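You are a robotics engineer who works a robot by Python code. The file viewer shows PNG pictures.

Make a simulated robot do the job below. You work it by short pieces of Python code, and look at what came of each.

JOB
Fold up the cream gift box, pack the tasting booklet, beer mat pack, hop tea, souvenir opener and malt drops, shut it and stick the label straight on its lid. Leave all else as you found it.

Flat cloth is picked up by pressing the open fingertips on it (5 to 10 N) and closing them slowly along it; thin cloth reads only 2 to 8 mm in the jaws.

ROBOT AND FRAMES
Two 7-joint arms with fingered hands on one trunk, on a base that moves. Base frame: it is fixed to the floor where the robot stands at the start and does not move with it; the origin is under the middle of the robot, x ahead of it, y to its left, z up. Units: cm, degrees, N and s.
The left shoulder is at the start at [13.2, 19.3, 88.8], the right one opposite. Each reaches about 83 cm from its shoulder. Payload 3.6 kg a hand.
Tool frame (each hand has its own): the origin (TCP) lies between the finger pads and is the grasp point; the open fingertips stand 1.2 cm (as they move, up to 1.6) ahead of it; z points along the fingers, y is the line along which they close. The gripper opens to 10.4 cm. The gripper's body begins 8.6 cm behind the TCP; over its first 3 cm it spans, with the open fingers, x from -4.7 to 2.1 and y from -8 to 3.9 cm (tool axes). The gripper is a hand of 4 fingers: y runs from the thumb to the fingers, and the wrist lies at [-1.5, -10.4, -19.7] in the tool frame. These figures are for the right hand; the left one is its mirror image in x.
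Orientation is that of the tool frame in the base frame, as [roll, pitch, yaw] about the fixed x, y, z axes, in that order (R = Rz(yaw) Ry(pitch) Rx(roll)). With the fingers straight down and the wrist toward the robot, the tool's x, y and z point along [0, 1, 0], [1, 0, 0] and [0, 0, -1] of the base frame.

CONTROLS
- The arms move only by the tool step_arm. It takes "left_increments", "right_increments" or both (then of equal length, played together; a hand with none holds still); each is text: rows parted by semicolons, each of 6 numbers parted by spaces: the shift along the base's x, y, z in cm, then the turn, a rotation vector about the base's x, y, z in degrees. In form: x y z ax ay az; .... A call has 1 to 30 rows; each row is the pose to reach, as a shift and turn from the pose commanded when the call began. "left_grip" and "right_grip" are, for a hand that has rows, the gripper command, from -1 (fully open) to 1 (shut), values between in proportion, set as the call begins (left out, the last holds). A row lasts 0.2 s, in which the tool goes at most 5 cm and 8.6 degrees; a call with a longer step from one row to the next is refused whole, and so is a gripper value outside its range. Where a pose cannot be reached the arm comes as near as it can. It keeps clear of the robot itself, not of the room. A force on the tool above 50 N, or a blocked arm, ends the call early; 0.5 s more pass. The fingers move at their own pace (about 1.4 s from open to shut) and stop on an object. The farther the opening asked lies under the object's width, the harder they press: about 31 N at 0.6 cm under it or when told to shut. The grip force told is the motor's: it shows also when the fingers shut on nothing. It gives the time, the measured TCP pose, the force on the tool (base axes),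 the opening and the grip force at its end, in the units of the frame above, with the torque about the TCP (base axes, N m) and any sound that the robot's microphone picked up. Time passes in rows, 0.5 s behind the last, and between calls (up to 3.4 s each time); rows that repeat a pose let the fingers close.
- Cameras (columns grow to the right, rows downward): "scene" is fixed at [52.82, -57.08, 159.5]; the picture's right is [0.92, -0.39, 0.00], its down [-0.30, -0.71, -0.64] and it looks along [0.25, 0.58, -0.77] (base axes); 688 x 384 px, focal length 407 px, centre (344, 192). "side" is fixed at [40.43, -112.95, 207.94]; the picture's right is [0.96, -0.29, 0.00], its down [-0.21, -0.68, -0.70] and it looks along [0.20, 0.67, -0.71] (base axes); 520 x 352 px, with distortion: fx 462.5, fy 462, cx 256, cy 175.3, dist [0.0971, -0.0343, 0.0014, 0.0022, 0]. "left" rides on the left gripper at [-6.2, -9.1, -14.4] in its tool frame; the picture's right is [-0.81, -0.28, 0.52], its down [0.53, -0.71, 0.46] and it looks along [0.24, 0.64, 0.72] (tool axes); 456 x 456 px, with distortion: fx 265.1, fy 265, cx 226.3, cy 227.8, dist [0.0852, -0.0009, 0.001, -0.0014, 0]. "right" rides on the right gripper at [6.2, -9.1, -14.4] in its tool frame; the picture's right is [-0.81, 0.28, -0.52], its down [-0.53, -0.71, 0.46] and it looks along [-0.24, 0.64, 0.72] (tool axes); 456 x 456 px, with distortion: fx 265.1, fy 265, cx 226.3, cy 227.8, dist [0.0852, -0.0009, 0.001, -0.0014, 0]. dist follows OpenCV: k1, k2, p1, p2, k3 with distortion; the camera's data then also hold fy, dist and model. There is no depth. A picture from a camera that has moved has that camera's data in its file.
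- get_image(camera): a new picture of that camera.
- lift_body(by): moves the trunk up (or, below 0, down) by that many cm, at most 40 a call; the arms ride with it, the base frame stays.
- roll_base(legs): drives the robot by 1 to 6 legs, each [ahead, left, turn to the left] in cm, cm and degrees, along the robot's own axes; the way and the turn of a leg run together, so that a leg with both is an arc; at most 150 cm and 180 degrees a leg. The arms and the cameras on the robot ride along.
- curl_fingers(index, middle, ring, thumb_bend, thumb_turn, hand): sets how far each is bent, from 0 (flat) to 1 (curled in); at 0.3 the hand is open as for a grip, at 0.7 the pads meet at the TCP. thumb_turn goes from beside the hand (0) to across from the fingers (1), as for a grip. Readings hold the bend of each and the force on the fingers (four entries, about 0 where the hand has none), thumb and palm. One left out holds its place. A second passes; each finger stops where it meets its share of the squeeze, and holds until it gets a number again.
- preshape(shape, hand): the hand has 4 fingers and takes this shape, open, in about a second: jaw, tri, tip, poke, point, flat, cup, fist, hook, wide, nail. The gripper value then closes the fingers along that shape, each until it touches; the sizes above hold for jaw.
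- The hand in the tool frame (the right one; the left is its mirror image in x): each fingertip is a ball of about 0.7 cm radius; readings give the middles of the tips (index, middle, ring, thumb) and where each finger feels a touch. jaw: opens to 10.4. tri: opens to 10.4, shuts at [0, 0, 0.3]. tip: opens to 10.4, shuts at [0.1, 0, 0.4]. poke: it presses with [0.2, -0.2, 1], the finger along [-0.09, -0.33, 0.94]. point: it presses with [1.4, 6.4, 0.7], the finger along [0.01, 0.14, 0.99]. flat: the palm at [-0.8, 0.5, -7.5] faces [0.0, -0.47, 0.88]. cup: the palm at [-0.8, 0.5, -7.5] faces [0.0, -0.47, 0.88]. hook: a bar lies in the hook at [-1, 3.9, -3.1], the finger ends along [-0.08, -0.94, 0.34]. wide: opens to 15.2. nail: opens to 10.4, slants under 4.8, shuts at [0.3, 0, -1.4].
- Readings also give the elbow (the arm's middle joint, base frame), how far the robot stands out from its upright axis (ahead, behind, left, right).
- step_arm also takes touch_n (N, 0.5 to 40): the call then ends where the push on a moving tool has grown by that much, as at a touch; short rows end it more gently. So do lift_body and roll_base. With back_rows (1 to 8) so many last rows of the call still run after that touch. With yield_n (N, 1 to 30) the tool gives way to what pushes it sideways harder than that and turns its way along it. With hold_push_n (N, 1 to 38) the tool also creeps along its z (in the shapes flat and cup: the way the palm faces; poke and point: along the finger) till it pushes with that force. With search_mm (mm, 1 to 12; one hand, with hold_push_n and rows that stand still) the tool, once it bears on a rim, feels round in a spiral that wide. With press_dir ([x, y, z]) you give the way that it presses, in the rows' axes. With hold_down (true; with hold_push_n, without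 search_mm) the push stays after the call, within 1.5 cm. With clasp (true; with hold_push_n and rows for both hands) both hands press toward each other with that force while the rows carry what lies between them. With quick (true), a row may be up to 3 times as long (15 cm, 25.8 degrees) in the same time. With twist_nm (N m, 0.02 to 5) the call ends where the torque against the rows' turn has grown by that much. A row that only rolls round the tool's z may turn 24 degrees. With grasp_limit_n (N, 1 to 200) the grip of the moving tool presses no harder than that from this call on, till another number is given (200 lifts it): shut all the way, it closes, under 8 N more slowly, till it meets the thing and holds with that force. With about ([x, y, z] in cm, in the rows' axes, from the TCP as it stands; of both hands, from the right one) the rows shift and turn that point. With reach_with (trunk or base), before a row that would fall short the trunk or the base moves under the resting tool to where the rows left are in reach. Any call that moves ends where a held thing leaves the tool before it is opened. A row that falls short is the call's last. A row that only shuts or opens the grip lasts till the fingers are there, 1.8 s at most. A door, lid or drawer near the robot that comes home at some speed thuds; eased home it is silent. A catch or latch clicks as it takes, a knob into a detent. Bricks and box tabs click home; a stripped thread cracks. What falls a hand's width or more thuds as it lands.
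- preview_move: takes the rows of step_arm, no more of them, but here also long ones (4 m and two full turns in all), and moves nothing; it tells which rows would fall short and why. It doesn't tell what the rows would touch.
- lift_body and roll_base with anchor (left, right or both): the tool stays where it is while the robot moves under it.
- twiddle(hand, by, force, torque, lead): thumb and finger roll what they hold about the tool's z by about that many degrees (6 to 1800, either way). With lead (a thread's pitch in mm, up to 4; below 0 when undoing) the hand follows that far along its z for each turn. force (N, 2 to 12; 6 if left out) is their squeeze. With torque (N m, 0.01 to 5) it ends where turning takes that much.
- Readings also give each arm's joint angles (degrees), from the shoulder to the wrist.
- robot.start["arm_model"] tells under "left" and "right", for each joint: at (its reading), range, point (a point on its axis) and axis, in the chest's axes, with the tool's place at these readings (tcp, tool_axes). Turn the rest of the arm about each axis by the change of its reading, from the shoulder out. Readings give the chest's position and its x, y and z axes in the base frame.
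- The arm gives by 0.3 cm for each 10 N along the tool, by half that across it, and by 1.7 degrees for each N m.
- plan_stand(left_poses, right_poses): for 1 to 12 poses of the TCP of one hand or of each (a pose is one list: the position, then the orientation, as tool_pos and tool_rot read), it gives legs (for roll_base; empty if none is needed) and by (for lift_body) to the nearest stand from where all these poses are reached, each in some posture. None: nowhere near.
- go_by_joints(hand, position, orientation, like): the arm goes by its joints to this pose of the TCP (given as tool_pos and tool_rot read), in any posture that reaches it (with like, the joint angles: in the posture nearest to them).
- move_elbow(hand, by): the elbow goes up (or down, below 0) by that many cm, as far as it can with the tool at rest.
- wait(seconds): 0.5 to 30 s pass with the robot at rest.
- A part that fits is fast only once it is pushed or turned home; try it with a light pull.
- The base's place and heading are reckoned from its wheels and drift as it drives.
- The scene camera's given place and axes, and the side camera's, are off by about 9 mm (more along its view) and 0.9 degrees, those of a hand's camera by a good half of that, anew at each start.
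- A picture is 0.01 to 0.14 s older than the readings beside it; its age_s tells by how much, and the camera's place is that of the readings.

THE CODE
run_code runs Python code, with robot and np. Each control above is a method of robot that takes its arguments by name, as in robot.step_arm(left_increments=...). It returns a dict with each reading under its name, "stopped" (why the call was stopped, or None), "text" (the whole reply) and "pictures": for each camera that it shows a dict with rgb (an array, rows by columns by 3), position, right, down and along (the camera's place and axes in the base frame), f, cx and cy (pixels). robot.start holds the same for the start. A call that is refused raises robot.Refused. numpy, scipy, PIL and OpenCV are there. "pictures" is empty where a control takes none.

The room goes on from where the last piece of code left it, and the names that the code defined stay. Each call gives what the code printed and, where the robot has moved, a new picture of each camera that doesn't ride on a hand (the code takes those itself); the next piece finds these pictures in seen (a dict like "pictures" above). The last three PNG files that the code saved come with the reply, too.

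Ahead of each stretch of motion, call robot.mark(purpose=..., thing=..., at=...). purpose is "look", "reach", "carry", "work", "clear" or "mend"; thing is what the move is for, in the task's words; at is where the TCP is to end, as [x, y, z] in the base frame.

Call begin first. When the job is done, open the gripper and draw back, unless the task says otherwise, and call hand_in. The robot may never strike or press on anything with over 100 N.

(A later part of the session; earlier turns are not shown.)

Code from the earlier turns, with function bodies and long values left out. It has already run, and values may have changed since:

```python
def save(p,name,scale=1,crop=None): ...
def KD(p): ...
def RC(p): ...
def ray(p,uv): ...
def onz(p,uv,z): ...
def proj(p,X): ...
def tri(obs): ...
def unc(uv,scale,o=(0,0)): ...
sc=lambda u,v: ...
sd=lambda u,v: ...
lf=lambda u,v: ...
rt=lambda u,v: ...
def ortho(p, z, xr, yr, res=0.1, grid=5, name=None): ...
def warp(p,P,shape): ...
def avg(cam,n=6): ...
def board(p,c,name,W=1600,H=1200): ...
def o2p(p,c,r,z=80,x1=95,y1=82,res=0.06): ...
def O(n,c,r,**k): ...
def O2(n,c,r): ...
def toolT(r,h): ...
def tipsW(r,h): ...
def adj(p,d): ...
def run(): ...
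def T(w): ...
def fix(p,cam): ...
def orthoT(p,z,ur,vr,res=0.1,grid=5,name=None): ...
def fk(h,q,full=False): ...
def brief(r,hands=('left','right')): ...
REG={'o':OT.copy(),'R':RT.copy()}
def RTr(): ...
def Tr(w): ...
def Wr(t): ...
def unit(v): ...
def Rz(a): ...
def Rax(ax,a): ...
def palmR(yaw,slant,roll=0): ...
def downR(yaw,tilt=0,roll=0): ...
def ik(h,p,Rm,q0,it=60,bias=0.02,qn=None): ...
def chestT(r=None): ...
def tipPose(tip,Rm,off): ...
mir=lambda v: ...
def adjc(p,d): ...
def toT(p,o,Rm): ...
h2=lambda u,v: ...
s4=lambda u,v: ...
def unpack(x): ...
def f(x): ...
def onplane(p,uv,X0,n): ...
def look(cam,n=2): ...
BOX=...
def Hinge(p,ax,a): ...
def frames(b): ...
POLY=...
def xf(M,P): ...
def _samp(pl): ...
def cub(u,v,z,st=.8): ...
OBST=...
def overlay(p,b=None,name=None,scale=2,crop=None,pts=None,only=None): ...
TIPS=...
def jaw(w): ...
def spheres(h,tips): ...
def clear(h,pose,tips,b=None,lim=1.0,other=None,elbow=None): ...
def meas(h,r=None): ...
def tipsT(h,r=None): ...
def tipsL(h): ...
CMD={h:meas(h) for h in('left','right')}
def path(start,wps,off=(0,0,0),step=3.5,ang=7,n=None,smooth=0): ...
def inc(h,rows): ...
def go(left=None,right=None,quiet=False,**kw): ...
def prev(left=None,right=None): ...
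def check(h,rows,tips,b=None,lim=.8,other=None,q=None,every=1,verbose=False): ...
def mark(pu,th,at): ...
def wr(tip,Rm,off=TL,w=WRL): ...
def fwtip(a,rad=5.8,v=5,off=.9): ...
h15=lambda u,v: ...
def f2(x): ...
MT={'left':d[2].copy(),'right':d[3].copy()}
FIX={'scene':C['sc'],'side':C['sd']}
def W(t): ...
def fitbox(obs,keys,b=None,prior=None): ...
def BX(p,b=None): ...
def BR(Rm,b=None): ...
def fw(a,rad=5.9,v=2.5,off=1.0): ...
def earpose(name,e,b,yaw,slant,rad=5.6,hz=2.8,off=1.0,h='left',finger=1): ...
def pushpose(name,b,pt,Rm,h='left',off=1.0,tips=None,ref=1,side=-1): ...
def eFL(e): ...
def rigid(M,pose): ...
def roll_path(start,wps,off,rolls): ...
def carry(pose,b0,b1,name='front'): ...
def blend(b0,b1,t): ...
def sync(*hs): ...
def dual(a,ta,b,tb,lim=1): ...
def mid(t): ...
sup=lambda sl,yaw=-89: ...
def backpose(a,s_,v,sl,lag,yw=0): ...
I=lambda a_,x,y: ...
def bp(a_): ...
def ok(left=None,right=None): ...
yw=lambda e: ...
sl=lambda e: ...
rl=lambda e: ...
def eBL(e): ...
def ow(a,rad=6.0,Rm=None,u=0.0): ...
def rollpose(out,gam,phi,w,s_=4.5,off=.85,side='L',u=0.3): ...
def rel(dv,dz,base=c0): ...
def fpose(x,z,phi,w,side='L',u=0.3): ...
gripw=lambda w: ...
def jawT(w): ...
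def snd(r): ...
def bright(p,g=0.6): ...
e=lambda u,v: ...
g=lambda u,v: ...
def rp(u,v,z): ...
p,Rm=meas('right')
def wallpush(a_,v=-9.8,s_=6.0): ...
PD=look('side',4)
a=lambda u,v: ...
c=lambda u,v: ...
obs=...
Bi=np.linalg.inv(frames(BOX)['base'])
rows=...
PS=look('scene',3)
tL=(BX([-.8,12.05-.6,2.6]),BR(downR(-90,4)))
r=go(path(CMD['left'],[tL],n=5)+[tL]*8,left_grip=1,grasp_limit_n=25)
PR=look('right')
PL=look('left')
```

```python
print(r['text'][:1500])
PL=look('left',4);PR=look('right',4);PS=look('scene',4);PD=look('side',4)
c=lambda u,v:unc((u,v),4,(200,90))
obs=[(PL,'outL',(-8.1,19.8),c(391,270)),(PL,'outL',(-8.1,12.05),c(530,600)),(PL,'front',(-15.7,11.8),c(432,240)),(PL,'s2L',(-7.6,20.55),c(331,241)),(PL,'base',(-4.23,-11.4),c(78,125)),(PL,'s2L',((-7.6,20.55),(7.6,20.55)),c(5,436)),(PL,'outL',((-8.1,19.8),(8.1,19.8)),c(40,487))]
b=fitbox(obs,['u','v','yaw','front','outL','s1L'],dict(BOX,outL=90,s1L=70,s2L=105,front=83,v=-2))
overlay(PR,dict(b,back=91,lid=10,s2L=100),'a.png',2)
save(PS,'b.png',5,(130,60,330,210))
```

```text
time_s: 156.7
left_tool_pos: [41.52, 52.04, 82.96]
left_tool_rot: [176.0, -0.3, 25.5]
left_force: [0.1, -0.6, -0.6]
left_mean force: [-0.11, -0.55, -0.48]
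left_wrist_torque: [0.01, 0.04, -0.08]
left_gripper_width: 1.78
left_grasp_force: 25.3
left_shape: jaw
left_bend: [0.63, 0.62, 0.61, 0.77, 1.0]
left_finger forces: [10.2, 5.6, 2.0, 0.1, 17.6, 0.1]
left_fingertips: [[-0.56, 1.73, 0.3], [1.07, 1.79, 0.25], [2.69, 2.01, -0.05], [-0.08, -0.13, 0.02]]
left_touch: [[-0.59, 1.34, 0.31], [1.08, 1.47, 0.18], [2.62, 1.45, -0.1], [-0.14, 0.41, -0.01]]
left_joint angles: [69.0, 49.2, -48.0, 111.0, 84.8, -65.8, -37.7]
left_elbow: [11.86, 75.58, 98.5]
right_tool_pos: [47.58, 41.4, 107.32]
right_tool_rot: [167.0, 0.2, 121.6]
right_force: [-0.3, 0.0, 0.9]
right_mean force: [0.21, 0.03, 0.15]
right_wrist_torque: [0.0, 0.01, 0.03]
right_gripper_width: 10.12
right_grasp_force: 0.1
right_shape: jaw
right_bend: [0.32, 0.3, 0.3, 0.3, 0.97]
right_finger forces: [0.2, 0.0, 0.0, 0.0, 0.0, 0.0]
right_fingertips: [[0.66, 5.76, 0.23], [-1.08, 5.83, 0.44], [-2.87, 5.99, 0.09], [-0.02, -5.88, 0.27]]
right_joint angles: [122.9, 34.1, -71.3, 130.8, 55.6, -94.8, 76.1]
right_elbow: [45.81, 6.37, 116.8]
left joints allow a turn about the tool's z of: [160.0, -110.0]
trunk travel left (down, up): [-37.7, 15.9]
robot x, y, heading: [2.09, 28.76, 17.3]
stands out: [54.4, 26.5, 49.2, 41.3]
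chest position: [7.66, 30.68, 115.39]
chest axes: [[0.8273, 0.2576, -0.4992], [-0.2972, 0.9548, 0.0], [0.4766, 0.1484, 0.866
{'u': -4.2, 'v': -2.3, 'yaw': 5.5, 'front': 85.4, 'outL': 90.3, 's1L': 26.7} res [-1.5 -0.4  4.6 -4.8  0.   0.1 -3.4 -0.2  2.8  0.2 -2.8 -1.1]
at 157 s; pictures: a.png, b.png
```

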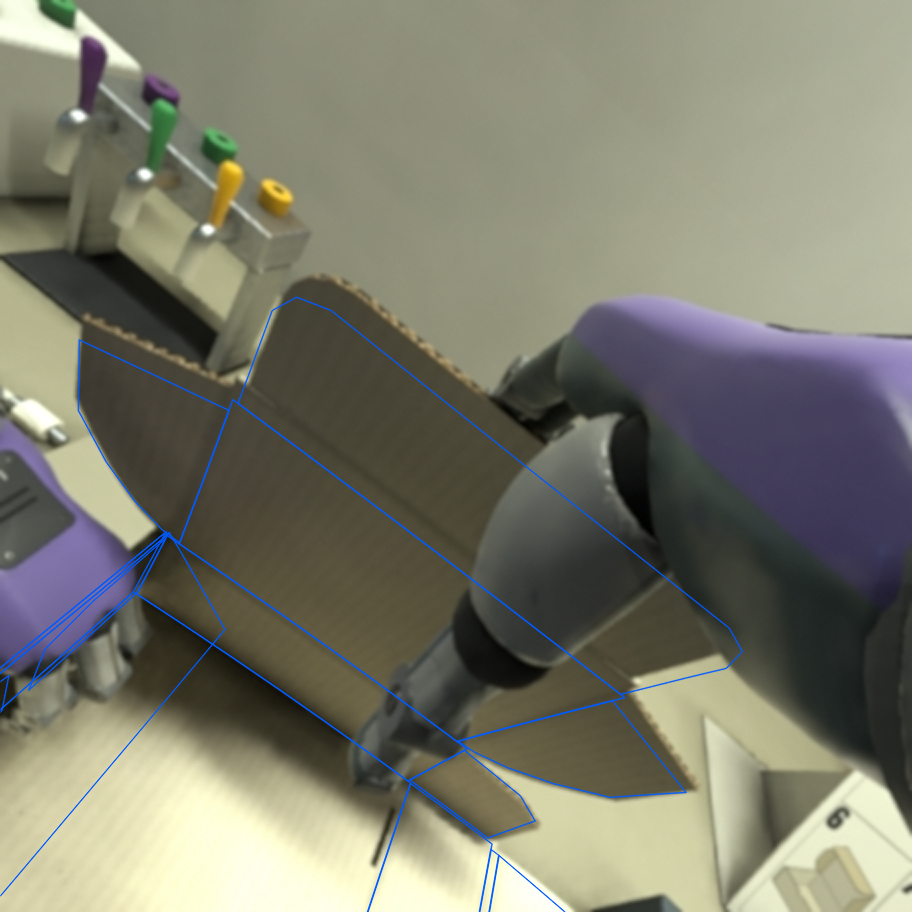

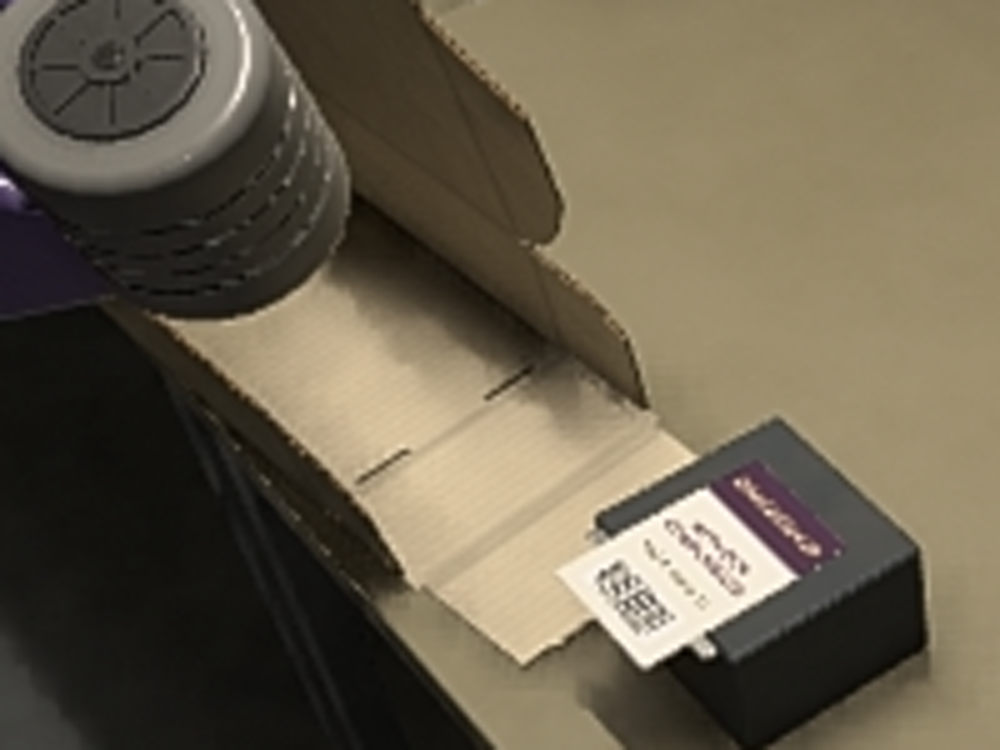

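```python
r=go([CMD['left']]*8,left_grip=1,hold_push_n=18,hold_down=True,press_dir=[0,0,-1]);snd(r);print(r['left_fingertips'])
PL=look('left');save(bright(PL),'b.png',4,(200,90,380,290))
```

```text
left err [ 0.07  0.05 -0.56] 0.9
t=158.6 stopped=None
 L T=[-5.88 10.29  2.04] F=[ 0.04  3.76 18.1 ] w=1.78 g=25.4 q=[ 68.  49. -48. 110.  85. -65. -39.] ff=[11.6, 6.2, 2.7, 0.1, 24.4, 0.0]
 R T=[-3.47 -1.58 27.2 ] F=[0.59 0.55 0.4 ] w=10.14 g=0.0 q=[123.  34. -71. 131.  56. -95.  76.] ff=[1.1, 0.1, 0.0, 0.0, 0.0, 0.0]
 left_mean force: [-0.1, 2.41, 13.42]
 left_still pressing with: 18
 left_touch: [[-0.69, 1.28, 0.23], [1.09, 1.25, 0.16], [2.81, 1.39, 0.04], [-0.02, 0.35, -0.01]]
 right_mean force: [0.41, 0.28, 0.45]
 right_touch: [[0.81, 4.12, -2.04], None, None, None]
 left joints allow a turn about the tool's z of: [160.0, -110.0]
[]
[[-0.56, 1.73, 0.3], [1.02, 1.82, 0.23], [2.83, 1.92, -0.04], [0.06, -0.09, -0.15]]
at 159 s; pictures: scene, side, b.png
```

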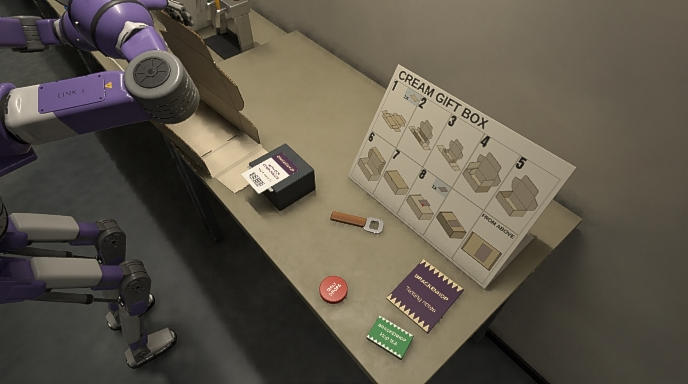

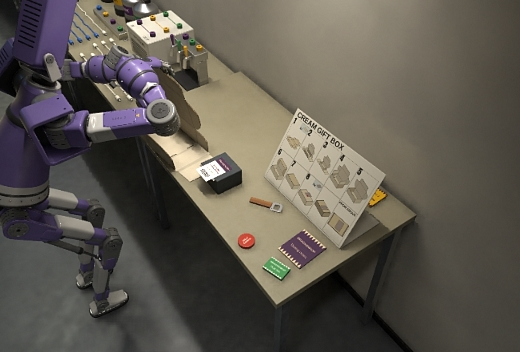

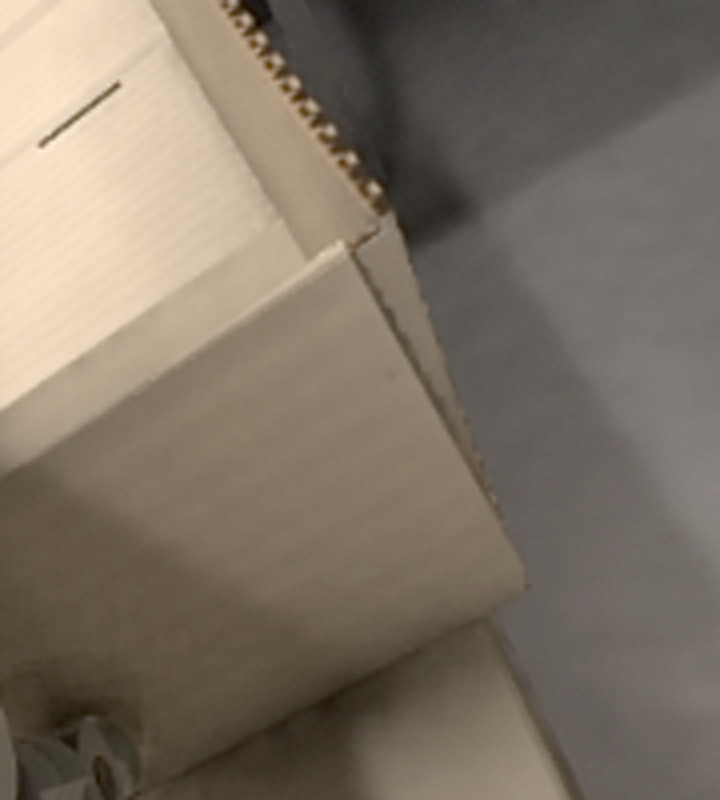

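```python
m=meas('left');CMD['left']=(m[0]-[0,0,.7],m[1]);t=(m[0]+[0,0,.6]+BR(np.eye(3))@[0,-.7,0],m[1])
r=go(path(CMD['left'],[t],n=2)+[t]*4,left_grip=gripw(4.5));snd(r);print(r['left_fingertips'])
PL=look('left');PR=look('right');save(bright(PL),'b.png',4,(200,90,380,290));save(bright(PR),'a.png',4,(0,220,150,420))
```

```text
left err [-0.07 -0.05 -0.22] 0.6
t=160.3 stopped=None
 L T=[-5.85  9.55  2.42] F=[ 0.67 -0.53 -0.4 ] w=4.92 g=0.1 q=[ 69.  48. -48. 111.  84. -66. -37.] ff=[0.8, 0.0, 0.0, 0.0, 0.1, 0.0]
 R T=[-3.38 -1.5  27.18] F=[-0.25 -0.13 -0.2 ] w=10.09 g=0.1 q=[123.  34. -71. 131.  56. -95.  76.] ff=[0.4, 0.0, 0.0, 0.1, 0.0, 0.1]
 left_mean force: [-0.34, -0.18, -0.1]
 left_touch: [[-0.58, 2.49, 0.54], None, None, None]
 right_mean force: [0.47, 0.39, 0.5]
 right_touch: [[0.84, 4.01, -2.16], None, None, None]
 left joints allow a turn about the tool's z of: [160.0, -110.0]
[]
[[-0.63, 3.06, 0.39], [1.16, 3.42, 0.51], [2.77, 3.34, 0.06], [0.0, -3.03, 0.31]]
at 160 s; pictures: scene, side, b.png, a.png
```

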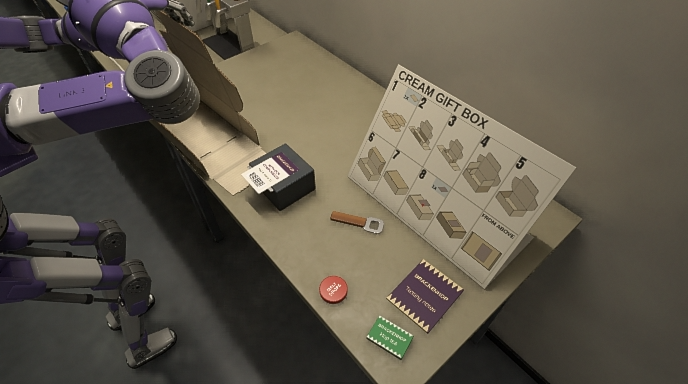

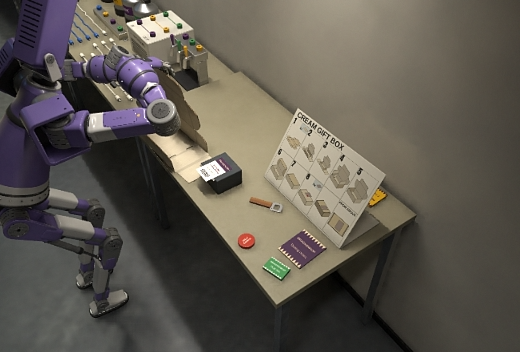

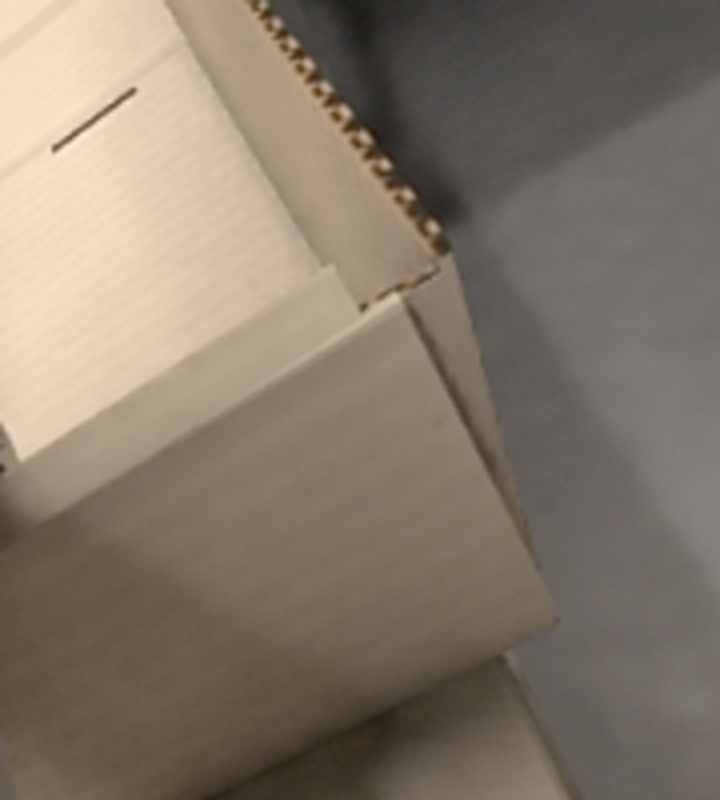

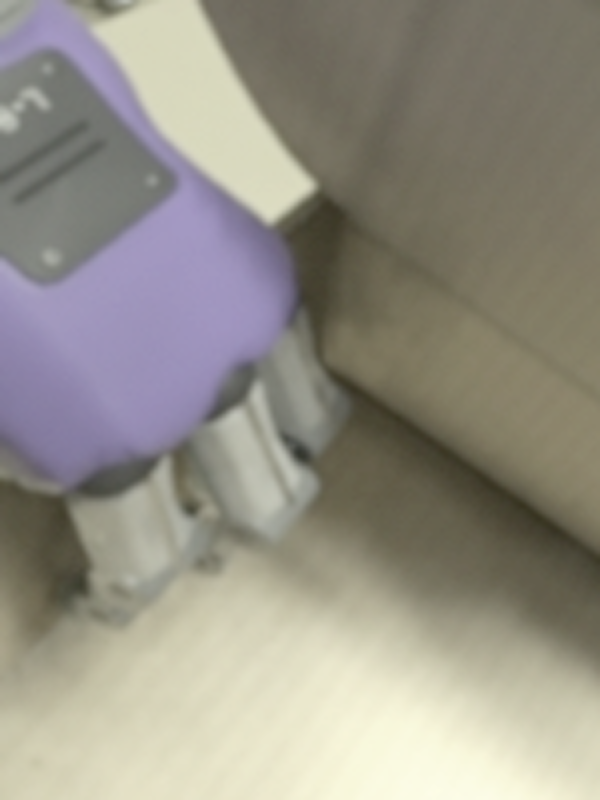

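```python
sync('left');p,Rm=CMD['left'];t=(p+BR(np.eye(3))@[0,2.2,0]+[0,0,.1],Rm)
mark('work','cream gift box: press the left tabs home',t[0])
r=go(path(CMD['left'],[t],n=6)+[t]*8,left_grip=1,grasp_limit_n=14);snd(r);print(r['left_fingertips'])
r=go([t]*6,left_grip=1,hold_push_n=10,hold_down=True,press_dir=[0,0,-1],quiet=True);snd(r)
PL=look('left',3);PR=look('right',3);PS=look('scene',3);save(bright(PL),'b.png',4,(200,90,380,290));save(PR,'a.png',2);save(PS,'c.png',5,(130,60,330,210))
```

```text
left err [-0.04  0.06  0.05] 0.0
t=163.6 stopped=None
 L T=[-6.19 11.78  2.57] F=[-0.74 -1.34  0.1 ] w=1.76 g=14.3 q=[ 68.  51. -47. 111.  87. -66. -40.] ff=[4.1, 2.0, 1.4, 0.0, 7.1, 0.0]
 R T=[-3.37 -1.52 27.17] F=[-0.2   0.38  0.  ] w=10.15 g=0.0 q=[123.  34. -71. 131.  56. -95.  76.] ff=[0.3, 0.1, 0.0, 0.0, 0.0, 0.0]
 left_mean force: [-0.1, -0.29, 0.16]
 left_touch: [[-0.6, 1.67, 0.29], [1.23, 1.68, 0.17], [2.79, 1.83, -0.06], [-0.14, 0.68, 0.02]]
 right_mean force: [0.29, 0.24, -0.09]
 left joints allow a turn about the tool's z of: [160.0, -110.0]
[]
[[-0.5, 2.08, 0.27], [1.1, 2.22, 0.26], [2.79, 2.35, 0.07], [-0.11, 0.16, -0.06]]
   left err [ 0.08 -0.01 -0.57] 0.2
[]
at 165 s; pictures: scene, side, b.png, a.png, c.png
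```

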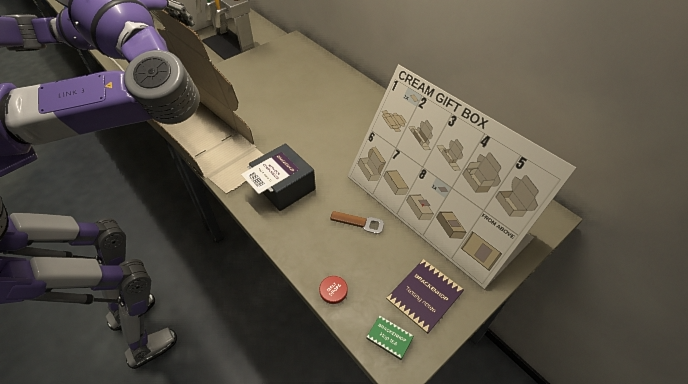

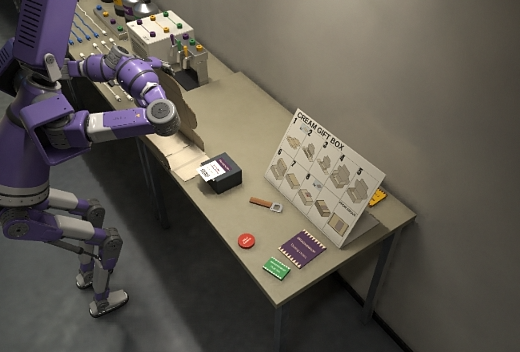

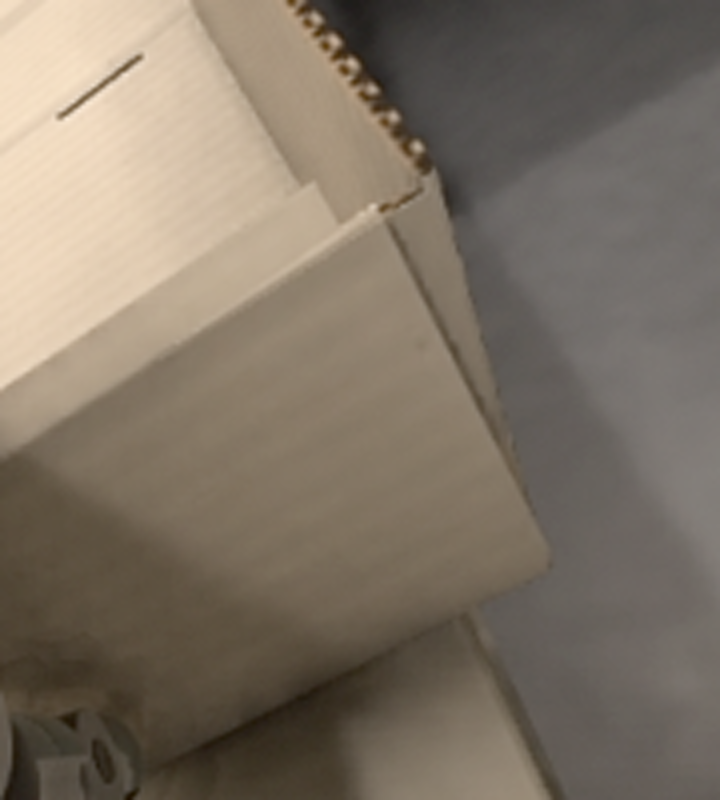

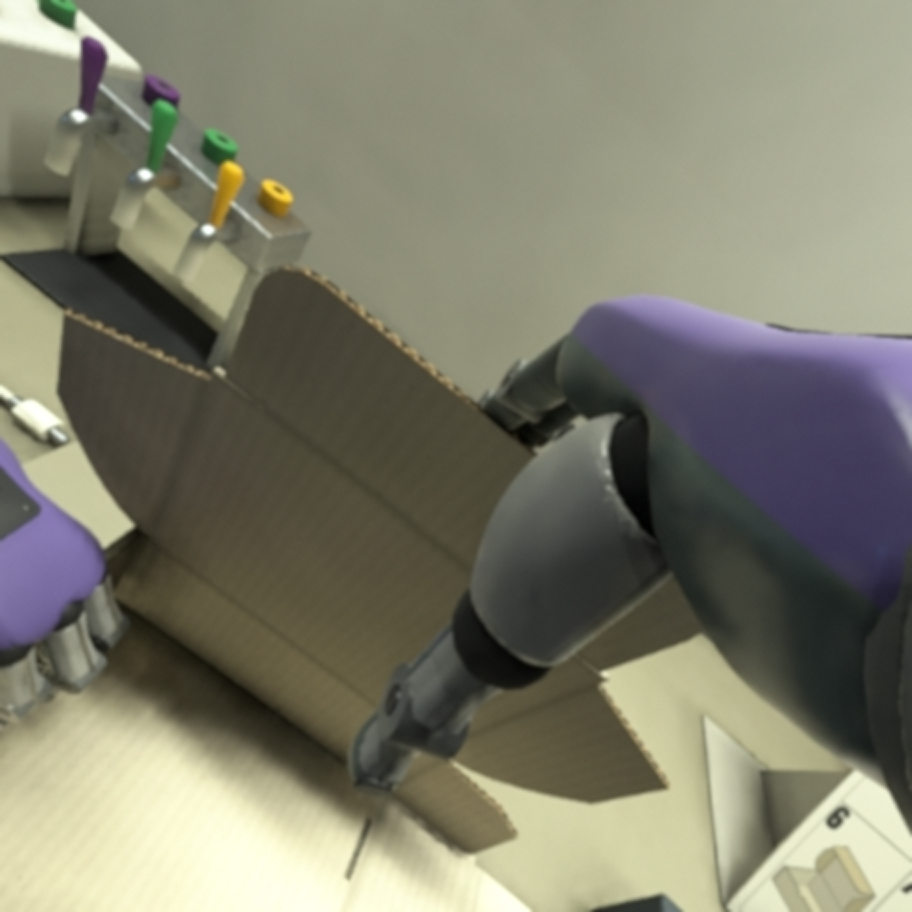

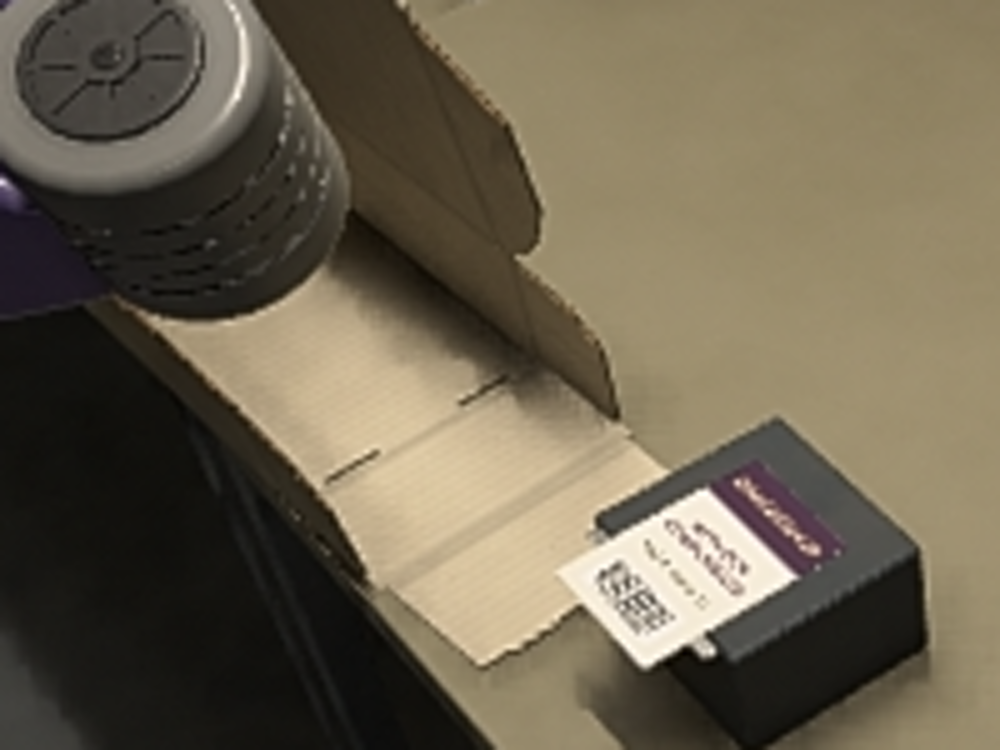

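```python
import inspect
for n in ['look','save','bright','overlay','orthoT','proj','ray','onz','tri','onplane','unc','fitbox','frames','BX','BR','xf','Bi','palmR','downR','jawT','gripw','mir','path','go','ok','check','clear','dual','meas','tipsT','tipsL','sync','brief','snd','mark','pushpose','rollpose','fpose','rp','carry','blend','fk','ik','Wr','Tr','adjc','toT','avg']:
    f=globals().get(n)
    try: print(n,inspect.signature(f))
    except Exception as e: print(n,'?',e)
print(BOX); print(POLY.keys()); print(CMD); print(OBST); print(TIPS); print(FIX); print(MT); print(REG)
PS=look('scene');PL=look('left');PR=look('right')
save(PS,'s.png',4,(120,30,360,220));save(PL,'l.png',2);save(PR,'r.png',2)
```

```text
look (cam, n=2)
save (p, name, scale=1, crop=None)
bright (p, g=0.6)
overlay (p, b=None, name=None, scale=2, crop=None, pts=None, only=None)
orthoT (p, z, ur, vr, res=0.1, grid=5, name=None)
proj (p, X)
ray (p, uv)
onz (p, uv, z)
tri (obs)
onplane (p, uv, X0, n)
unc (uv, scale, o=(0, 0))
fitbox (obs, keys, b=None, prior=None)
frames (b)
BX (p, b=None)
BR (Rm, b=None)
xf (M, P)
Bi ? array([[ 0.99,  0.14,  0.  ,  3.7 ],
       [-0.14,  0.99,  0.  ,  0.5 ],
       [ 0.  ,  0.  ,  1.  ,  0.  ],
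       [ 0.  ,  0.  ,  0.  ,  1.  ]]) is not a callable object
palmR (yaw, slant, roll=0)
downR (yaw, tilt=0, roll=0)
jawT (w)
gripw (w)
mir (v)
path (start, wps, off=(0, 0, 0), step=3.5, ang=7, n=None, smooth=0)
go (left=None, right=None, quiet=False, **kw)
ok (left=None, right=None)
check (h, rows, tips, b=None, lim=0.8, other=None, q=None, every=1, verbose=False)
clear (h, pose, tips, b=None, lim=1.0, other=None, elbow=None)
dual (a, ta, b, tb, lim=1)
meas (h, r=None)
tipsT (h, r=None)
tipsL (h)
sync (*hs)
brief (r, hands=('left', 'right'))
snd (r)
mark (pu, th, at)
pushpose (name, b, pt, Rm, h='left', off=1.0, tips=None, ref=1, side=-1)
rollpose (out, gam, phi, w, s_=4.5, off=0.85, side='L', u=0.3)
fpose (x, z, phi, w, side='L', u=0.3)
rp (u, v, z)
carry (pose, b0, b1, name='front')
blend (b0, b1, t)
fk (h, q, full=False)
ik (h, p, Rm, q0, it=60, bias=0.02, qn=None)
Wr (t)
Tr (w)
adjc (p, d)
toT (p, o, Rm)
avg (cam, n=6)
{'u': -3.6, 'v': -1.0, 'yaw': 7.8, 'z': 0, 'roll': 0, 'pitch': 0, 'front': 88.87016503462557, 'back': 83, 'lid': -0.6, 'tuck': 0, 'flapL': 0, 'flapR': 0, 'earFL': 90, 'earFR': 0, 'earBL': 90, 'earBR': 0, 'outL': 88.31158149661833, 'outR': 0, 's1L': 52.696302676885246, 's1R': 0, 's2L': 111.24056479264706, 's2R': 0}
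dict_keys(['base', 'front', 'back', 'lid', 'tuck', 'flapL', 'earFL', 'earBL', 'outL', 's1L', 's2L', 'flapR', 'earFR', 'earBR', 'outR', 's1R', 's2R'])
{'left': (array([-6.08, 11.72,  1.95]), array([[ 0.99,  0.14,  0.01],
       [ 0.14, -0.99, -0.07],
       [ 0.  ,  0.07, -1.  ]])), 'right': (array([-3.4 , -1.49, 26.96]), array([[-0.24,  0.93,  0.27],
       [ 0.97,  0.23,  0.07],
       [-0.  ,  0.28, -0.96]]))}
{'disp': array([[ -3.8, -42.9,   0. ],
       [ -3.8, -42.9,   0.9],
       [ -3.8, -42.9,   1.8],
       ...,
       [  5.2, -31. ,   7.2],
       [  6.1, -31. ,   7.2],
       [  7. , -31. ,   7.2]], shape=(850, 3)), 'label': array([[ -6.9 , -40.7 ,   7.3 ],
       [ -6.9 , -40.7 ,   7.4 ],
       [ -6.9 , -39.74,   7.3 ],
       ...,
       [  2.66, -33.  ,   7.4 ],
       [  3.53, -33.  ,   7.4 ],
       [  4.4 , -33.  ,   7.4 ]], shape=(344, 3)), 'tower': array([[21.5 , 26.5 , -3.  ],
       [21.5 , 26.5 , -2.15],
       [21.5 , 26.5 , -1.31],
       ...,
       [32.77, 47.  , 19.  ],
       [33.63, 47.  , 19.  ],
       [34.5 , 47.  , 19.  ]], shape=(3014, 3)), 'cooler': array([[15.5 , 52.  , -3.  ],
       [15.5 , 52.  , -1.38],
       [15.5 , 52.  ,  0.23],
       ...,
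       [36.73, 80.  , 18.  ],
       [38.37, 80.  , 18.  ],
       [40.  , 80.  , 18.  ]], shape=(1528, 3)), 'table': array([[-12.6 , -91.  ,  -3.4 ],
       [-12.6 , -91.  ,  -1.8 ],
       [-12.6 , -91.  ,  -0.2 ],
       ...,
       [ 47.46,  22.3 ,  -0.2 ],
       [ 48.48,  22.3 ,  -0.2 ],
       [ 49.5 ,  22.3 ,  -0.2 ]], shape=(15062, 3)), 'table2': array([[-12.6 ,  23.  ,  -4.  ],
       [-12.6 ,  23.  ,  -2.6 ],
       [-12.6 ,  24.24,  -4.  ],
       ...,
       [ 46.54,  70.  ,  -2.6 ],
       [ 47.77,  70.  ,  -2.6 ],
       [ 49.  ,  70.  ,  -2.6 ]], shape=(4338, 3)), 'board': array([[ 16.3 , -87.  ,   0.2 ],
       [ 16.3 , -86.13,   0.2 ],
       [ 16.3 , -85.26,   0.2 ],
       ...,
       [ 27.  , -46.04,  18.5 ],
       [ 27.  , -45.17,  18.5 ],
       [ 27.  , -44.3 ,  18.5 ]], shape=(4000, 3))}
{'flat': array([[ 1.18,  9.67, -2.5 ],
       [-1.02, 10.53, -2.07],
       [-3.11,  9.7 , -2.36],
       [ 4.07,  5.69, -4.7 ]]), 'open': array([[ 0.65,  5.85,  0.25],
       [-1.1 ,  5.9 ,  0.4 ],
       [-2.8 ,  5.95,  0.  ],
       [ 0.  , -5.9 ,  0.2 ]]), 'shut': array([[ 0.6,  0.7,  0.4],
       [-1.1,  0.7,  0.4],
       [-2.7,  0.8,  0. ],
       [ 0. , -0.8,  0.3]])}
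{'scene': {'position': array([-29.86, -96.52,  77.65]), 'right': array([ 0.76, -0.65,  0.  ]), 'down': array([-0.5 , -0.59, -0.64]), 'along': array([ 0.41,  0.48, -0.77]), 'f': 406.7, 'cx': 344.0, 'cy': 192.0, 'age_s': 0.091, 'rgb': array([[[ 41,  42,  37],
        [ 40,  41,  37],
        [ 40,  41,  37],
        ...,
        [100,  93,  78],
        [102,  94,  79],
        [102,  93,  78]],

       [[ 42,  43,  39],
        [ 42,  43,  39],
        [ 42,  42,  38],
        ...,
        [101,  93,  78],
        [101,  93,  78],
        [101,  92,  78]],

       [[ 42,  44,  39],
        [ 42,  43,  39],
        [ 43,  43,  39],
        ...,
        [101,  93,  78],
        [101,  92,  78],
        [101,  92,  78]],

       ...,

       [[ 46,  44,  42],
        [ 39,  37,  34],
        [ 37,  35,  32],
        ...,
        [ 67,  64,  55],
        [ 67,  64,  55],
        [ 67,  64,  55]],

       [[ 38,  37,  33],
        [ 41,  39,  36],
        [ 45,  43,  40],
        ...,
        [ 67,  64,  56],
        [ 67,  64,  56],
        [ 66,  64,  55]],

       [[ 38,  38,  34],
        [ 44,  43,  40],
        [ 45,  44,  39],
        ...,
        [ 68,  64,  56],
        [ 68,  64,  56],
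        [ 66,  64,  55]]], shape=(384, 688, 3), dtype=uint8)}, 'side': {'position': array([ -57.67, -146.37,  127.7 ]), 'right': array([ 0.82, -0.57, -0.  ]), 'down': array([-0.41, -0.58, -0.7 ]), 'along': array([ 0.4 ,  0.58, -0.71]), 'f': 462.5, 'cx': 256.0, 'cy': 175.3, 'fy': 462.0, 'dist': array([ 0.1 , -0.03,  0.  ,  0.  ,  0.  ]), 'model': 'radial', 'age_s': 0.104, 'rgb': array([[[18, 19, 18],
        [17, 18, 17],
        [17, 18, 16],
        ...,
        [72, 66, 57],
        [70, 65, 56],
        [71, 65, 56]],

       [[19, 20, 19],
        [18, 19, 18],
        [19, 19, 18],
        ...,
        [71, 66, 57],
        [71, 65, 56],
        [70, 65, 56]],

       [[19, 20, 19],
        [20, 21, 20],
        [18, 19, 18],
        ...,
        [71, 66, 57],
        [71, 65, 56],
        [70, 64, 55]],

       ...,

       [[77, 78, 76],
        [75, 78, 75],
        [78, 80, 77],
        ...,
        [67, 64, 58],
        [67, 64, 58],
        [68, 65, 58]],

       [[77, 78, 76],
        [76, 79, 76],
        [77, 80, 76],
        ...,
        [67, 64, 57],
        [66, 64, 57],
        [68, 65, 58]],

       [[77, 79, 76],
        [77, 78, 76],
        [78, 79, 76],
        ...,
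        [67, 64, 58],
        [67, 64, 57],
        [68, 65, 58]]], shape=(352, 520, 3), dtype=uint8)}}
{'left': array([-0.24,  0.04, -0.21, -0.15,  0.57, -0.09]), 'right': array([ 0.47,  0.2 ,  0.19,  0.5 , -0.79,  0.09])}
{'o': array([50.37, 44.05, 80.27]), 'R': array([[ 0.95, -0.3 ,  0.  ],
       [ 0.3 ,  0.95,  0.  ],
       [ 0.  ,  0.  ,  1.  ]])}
at 165 s; pictures: s.png, l.png, r.png
```

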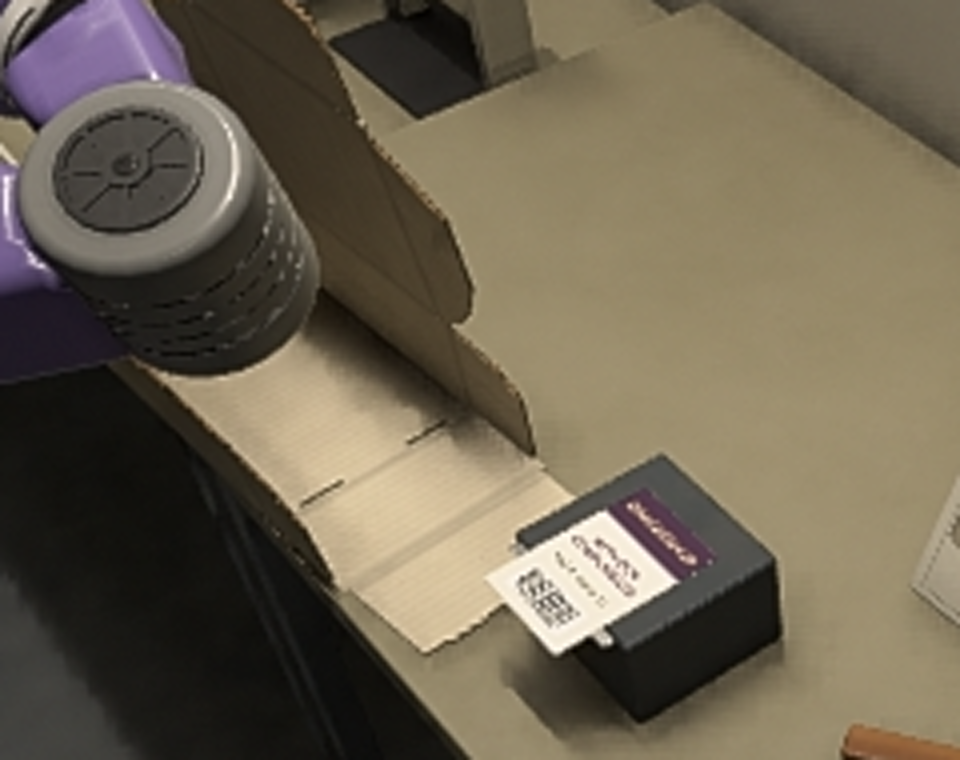

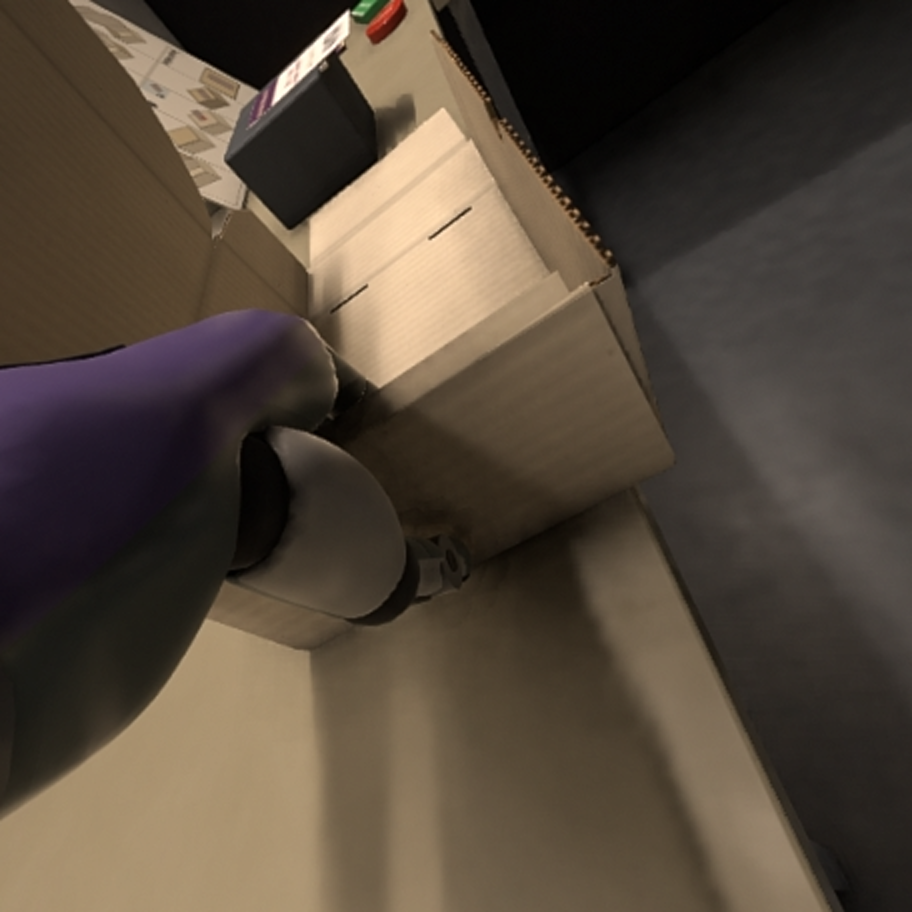

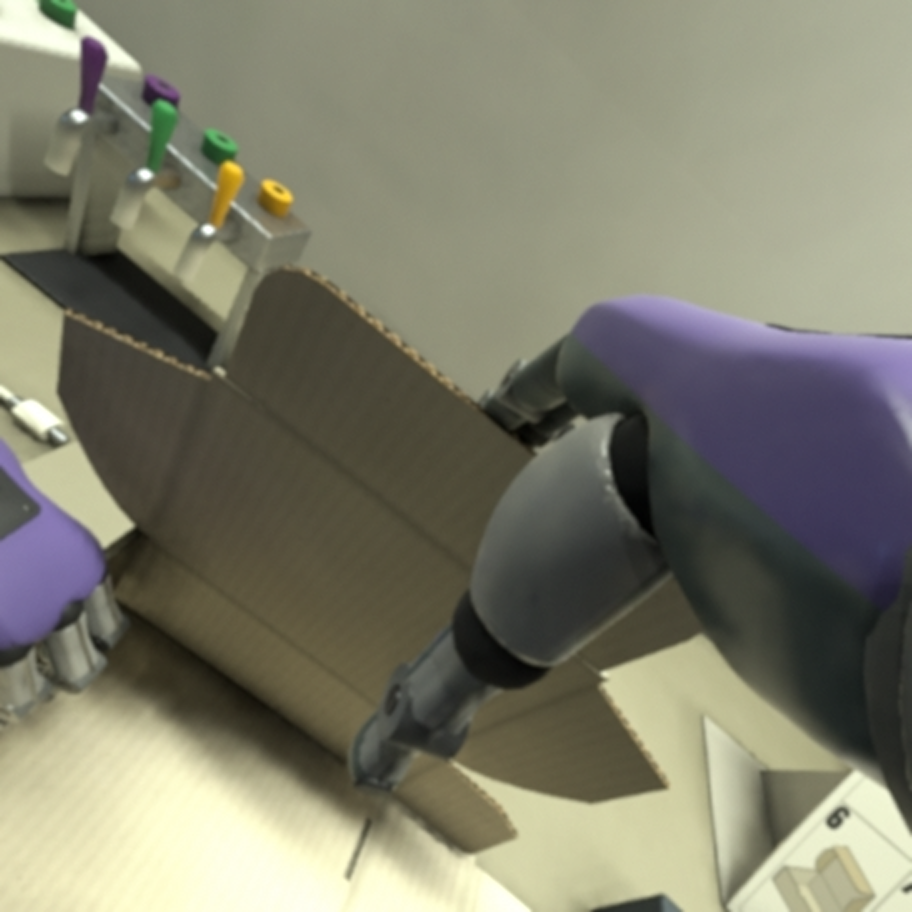

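```python
np.set_printoptions(precision=2,suppress=True,linewidth=160)
for k in POLY: print(k,np.array(POLY[k]).tolist())
b0=dict(BOX); 
for k in b0: b0[k]=0
F=frames(b0)
for k in F: print(k,F[k][:3,3],F[k][:3,0],F[k][:3,1],F[k][:3,2])
import dis
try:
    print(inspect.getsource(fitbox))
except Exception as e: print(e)
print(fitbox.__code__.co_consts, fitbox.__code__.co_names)
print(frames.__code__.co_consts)
```

```text
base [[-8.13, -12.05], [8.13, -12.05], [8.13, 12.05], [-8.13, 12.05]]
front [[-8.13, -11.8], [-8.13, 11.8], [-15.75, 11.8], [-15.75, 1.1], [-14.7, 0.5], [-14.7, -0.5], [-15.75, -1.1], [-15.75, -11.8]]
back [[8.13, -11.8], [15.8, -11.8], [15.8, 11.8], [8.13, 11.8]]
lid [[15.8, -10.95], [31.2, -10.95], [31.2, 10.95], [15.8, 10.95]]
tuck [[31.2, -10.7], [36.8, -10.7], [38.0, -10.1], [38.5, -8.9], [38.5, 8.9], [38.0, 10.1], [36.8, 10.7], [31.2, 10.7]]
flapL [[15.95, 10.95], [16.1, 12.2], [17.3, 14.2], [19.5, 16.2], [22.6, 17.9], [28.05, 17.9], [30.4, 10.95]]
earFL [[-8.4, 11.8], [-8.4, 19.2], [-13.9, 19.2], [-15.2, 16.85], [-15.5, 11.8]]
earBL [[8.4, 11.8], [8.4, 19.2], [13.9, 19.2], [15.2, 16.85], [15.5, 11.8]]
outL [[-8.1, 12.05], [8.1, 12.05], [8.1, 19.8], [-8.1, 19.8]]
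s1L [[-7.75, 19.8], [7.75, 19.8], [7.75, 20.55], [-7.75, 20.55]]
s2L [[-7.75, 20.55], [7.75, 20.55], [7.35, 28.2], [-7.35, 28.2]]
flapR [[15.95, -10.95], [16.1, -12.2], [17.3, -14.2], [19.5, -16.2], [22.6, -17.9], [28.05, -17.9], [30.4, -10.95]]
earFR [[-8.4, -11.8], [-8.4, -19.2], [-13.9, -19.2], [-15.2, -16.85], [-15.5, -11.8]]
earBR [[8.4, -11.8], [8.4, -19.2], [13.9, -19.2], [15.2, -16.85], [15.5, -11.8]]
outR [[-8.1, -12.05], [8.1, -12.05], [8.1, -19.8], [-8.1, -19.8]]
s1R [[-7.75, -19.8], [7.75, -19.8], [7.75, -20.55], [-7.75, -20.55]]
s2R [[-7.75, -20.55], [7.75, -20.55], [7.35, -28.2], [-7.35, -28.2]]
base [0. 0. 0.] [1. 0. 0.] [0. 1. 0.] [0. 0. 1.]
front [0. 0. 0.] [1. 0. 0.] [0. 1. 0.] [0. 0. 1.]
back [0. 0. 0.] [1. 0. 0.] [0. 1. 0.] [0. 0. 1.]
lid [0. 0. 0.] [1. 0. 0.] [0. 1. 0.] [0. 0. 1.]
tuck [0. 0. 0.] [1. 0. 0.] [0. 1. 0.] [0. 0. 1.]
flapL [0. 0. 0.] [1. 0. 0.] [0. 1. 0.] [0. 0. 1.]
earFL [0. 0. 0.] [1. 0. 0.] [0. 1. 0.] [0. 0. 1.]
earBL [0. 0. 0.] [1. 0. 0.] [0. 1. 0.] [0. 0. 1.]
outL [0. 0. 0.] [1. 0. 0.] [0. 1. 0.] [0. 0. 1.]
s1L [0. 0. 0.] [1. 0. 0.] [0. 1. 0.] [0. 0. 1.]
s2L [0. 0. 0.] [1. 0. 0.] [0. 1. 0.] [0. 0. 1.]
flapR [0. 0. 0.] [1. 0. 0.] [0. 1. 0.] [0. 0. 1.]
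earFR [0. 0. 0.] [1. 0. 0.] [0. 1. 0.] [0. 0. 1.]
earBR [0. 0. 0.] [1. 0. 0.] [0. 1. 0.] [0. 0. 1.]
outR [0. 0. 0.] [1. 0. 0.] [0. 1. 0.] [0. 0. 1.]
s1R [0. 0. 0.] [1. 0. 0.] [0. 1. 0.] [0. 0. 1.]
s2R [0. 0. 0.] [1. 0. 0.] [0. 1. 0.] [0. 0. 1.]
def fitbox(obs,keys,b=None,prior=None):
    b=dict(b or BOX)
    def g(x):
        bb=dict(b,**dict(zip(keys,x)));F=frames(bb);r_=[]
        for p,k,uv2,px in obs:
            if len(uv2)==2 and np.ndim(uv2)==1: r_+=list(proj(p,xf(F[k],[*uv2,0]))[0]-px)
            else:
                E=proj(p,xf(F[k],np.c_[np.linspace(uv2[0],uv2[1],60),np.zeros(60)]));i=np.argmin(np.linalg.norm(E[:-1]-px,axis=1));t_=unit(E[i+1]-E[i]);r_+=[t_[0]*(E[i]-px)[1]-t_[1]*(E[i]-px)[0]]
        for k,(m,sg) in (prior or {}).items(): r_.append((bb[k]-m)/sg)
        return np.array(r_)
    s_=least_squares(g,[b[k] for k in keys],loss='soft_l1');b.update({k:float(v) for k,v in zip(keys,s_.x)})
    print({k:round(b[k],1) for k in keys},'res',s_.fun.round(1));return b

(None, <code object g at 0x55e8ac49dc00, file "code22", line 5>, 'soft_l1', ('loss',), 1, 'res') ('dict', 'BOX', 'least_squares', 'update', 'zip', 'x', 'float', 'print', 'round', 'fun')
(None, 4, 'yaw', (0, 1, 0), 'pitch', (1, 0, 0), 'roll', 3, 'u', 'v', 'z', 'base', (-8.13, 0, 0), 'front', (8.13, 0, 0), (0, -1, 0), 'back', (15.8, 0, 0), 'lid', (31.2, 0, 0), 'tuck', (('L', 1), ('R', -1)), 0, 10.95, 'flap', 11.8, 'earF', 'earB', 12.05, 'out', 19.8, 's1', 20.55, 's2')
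at 165 s; pictures: none, as the robot has not moved
```

```python
save(PL,'l.png',4,(200,90,380,290))
save(PS,'s.png',5,(130,60,330,210))
```

```text
at 165 s; pictures: l.png, s.png
```

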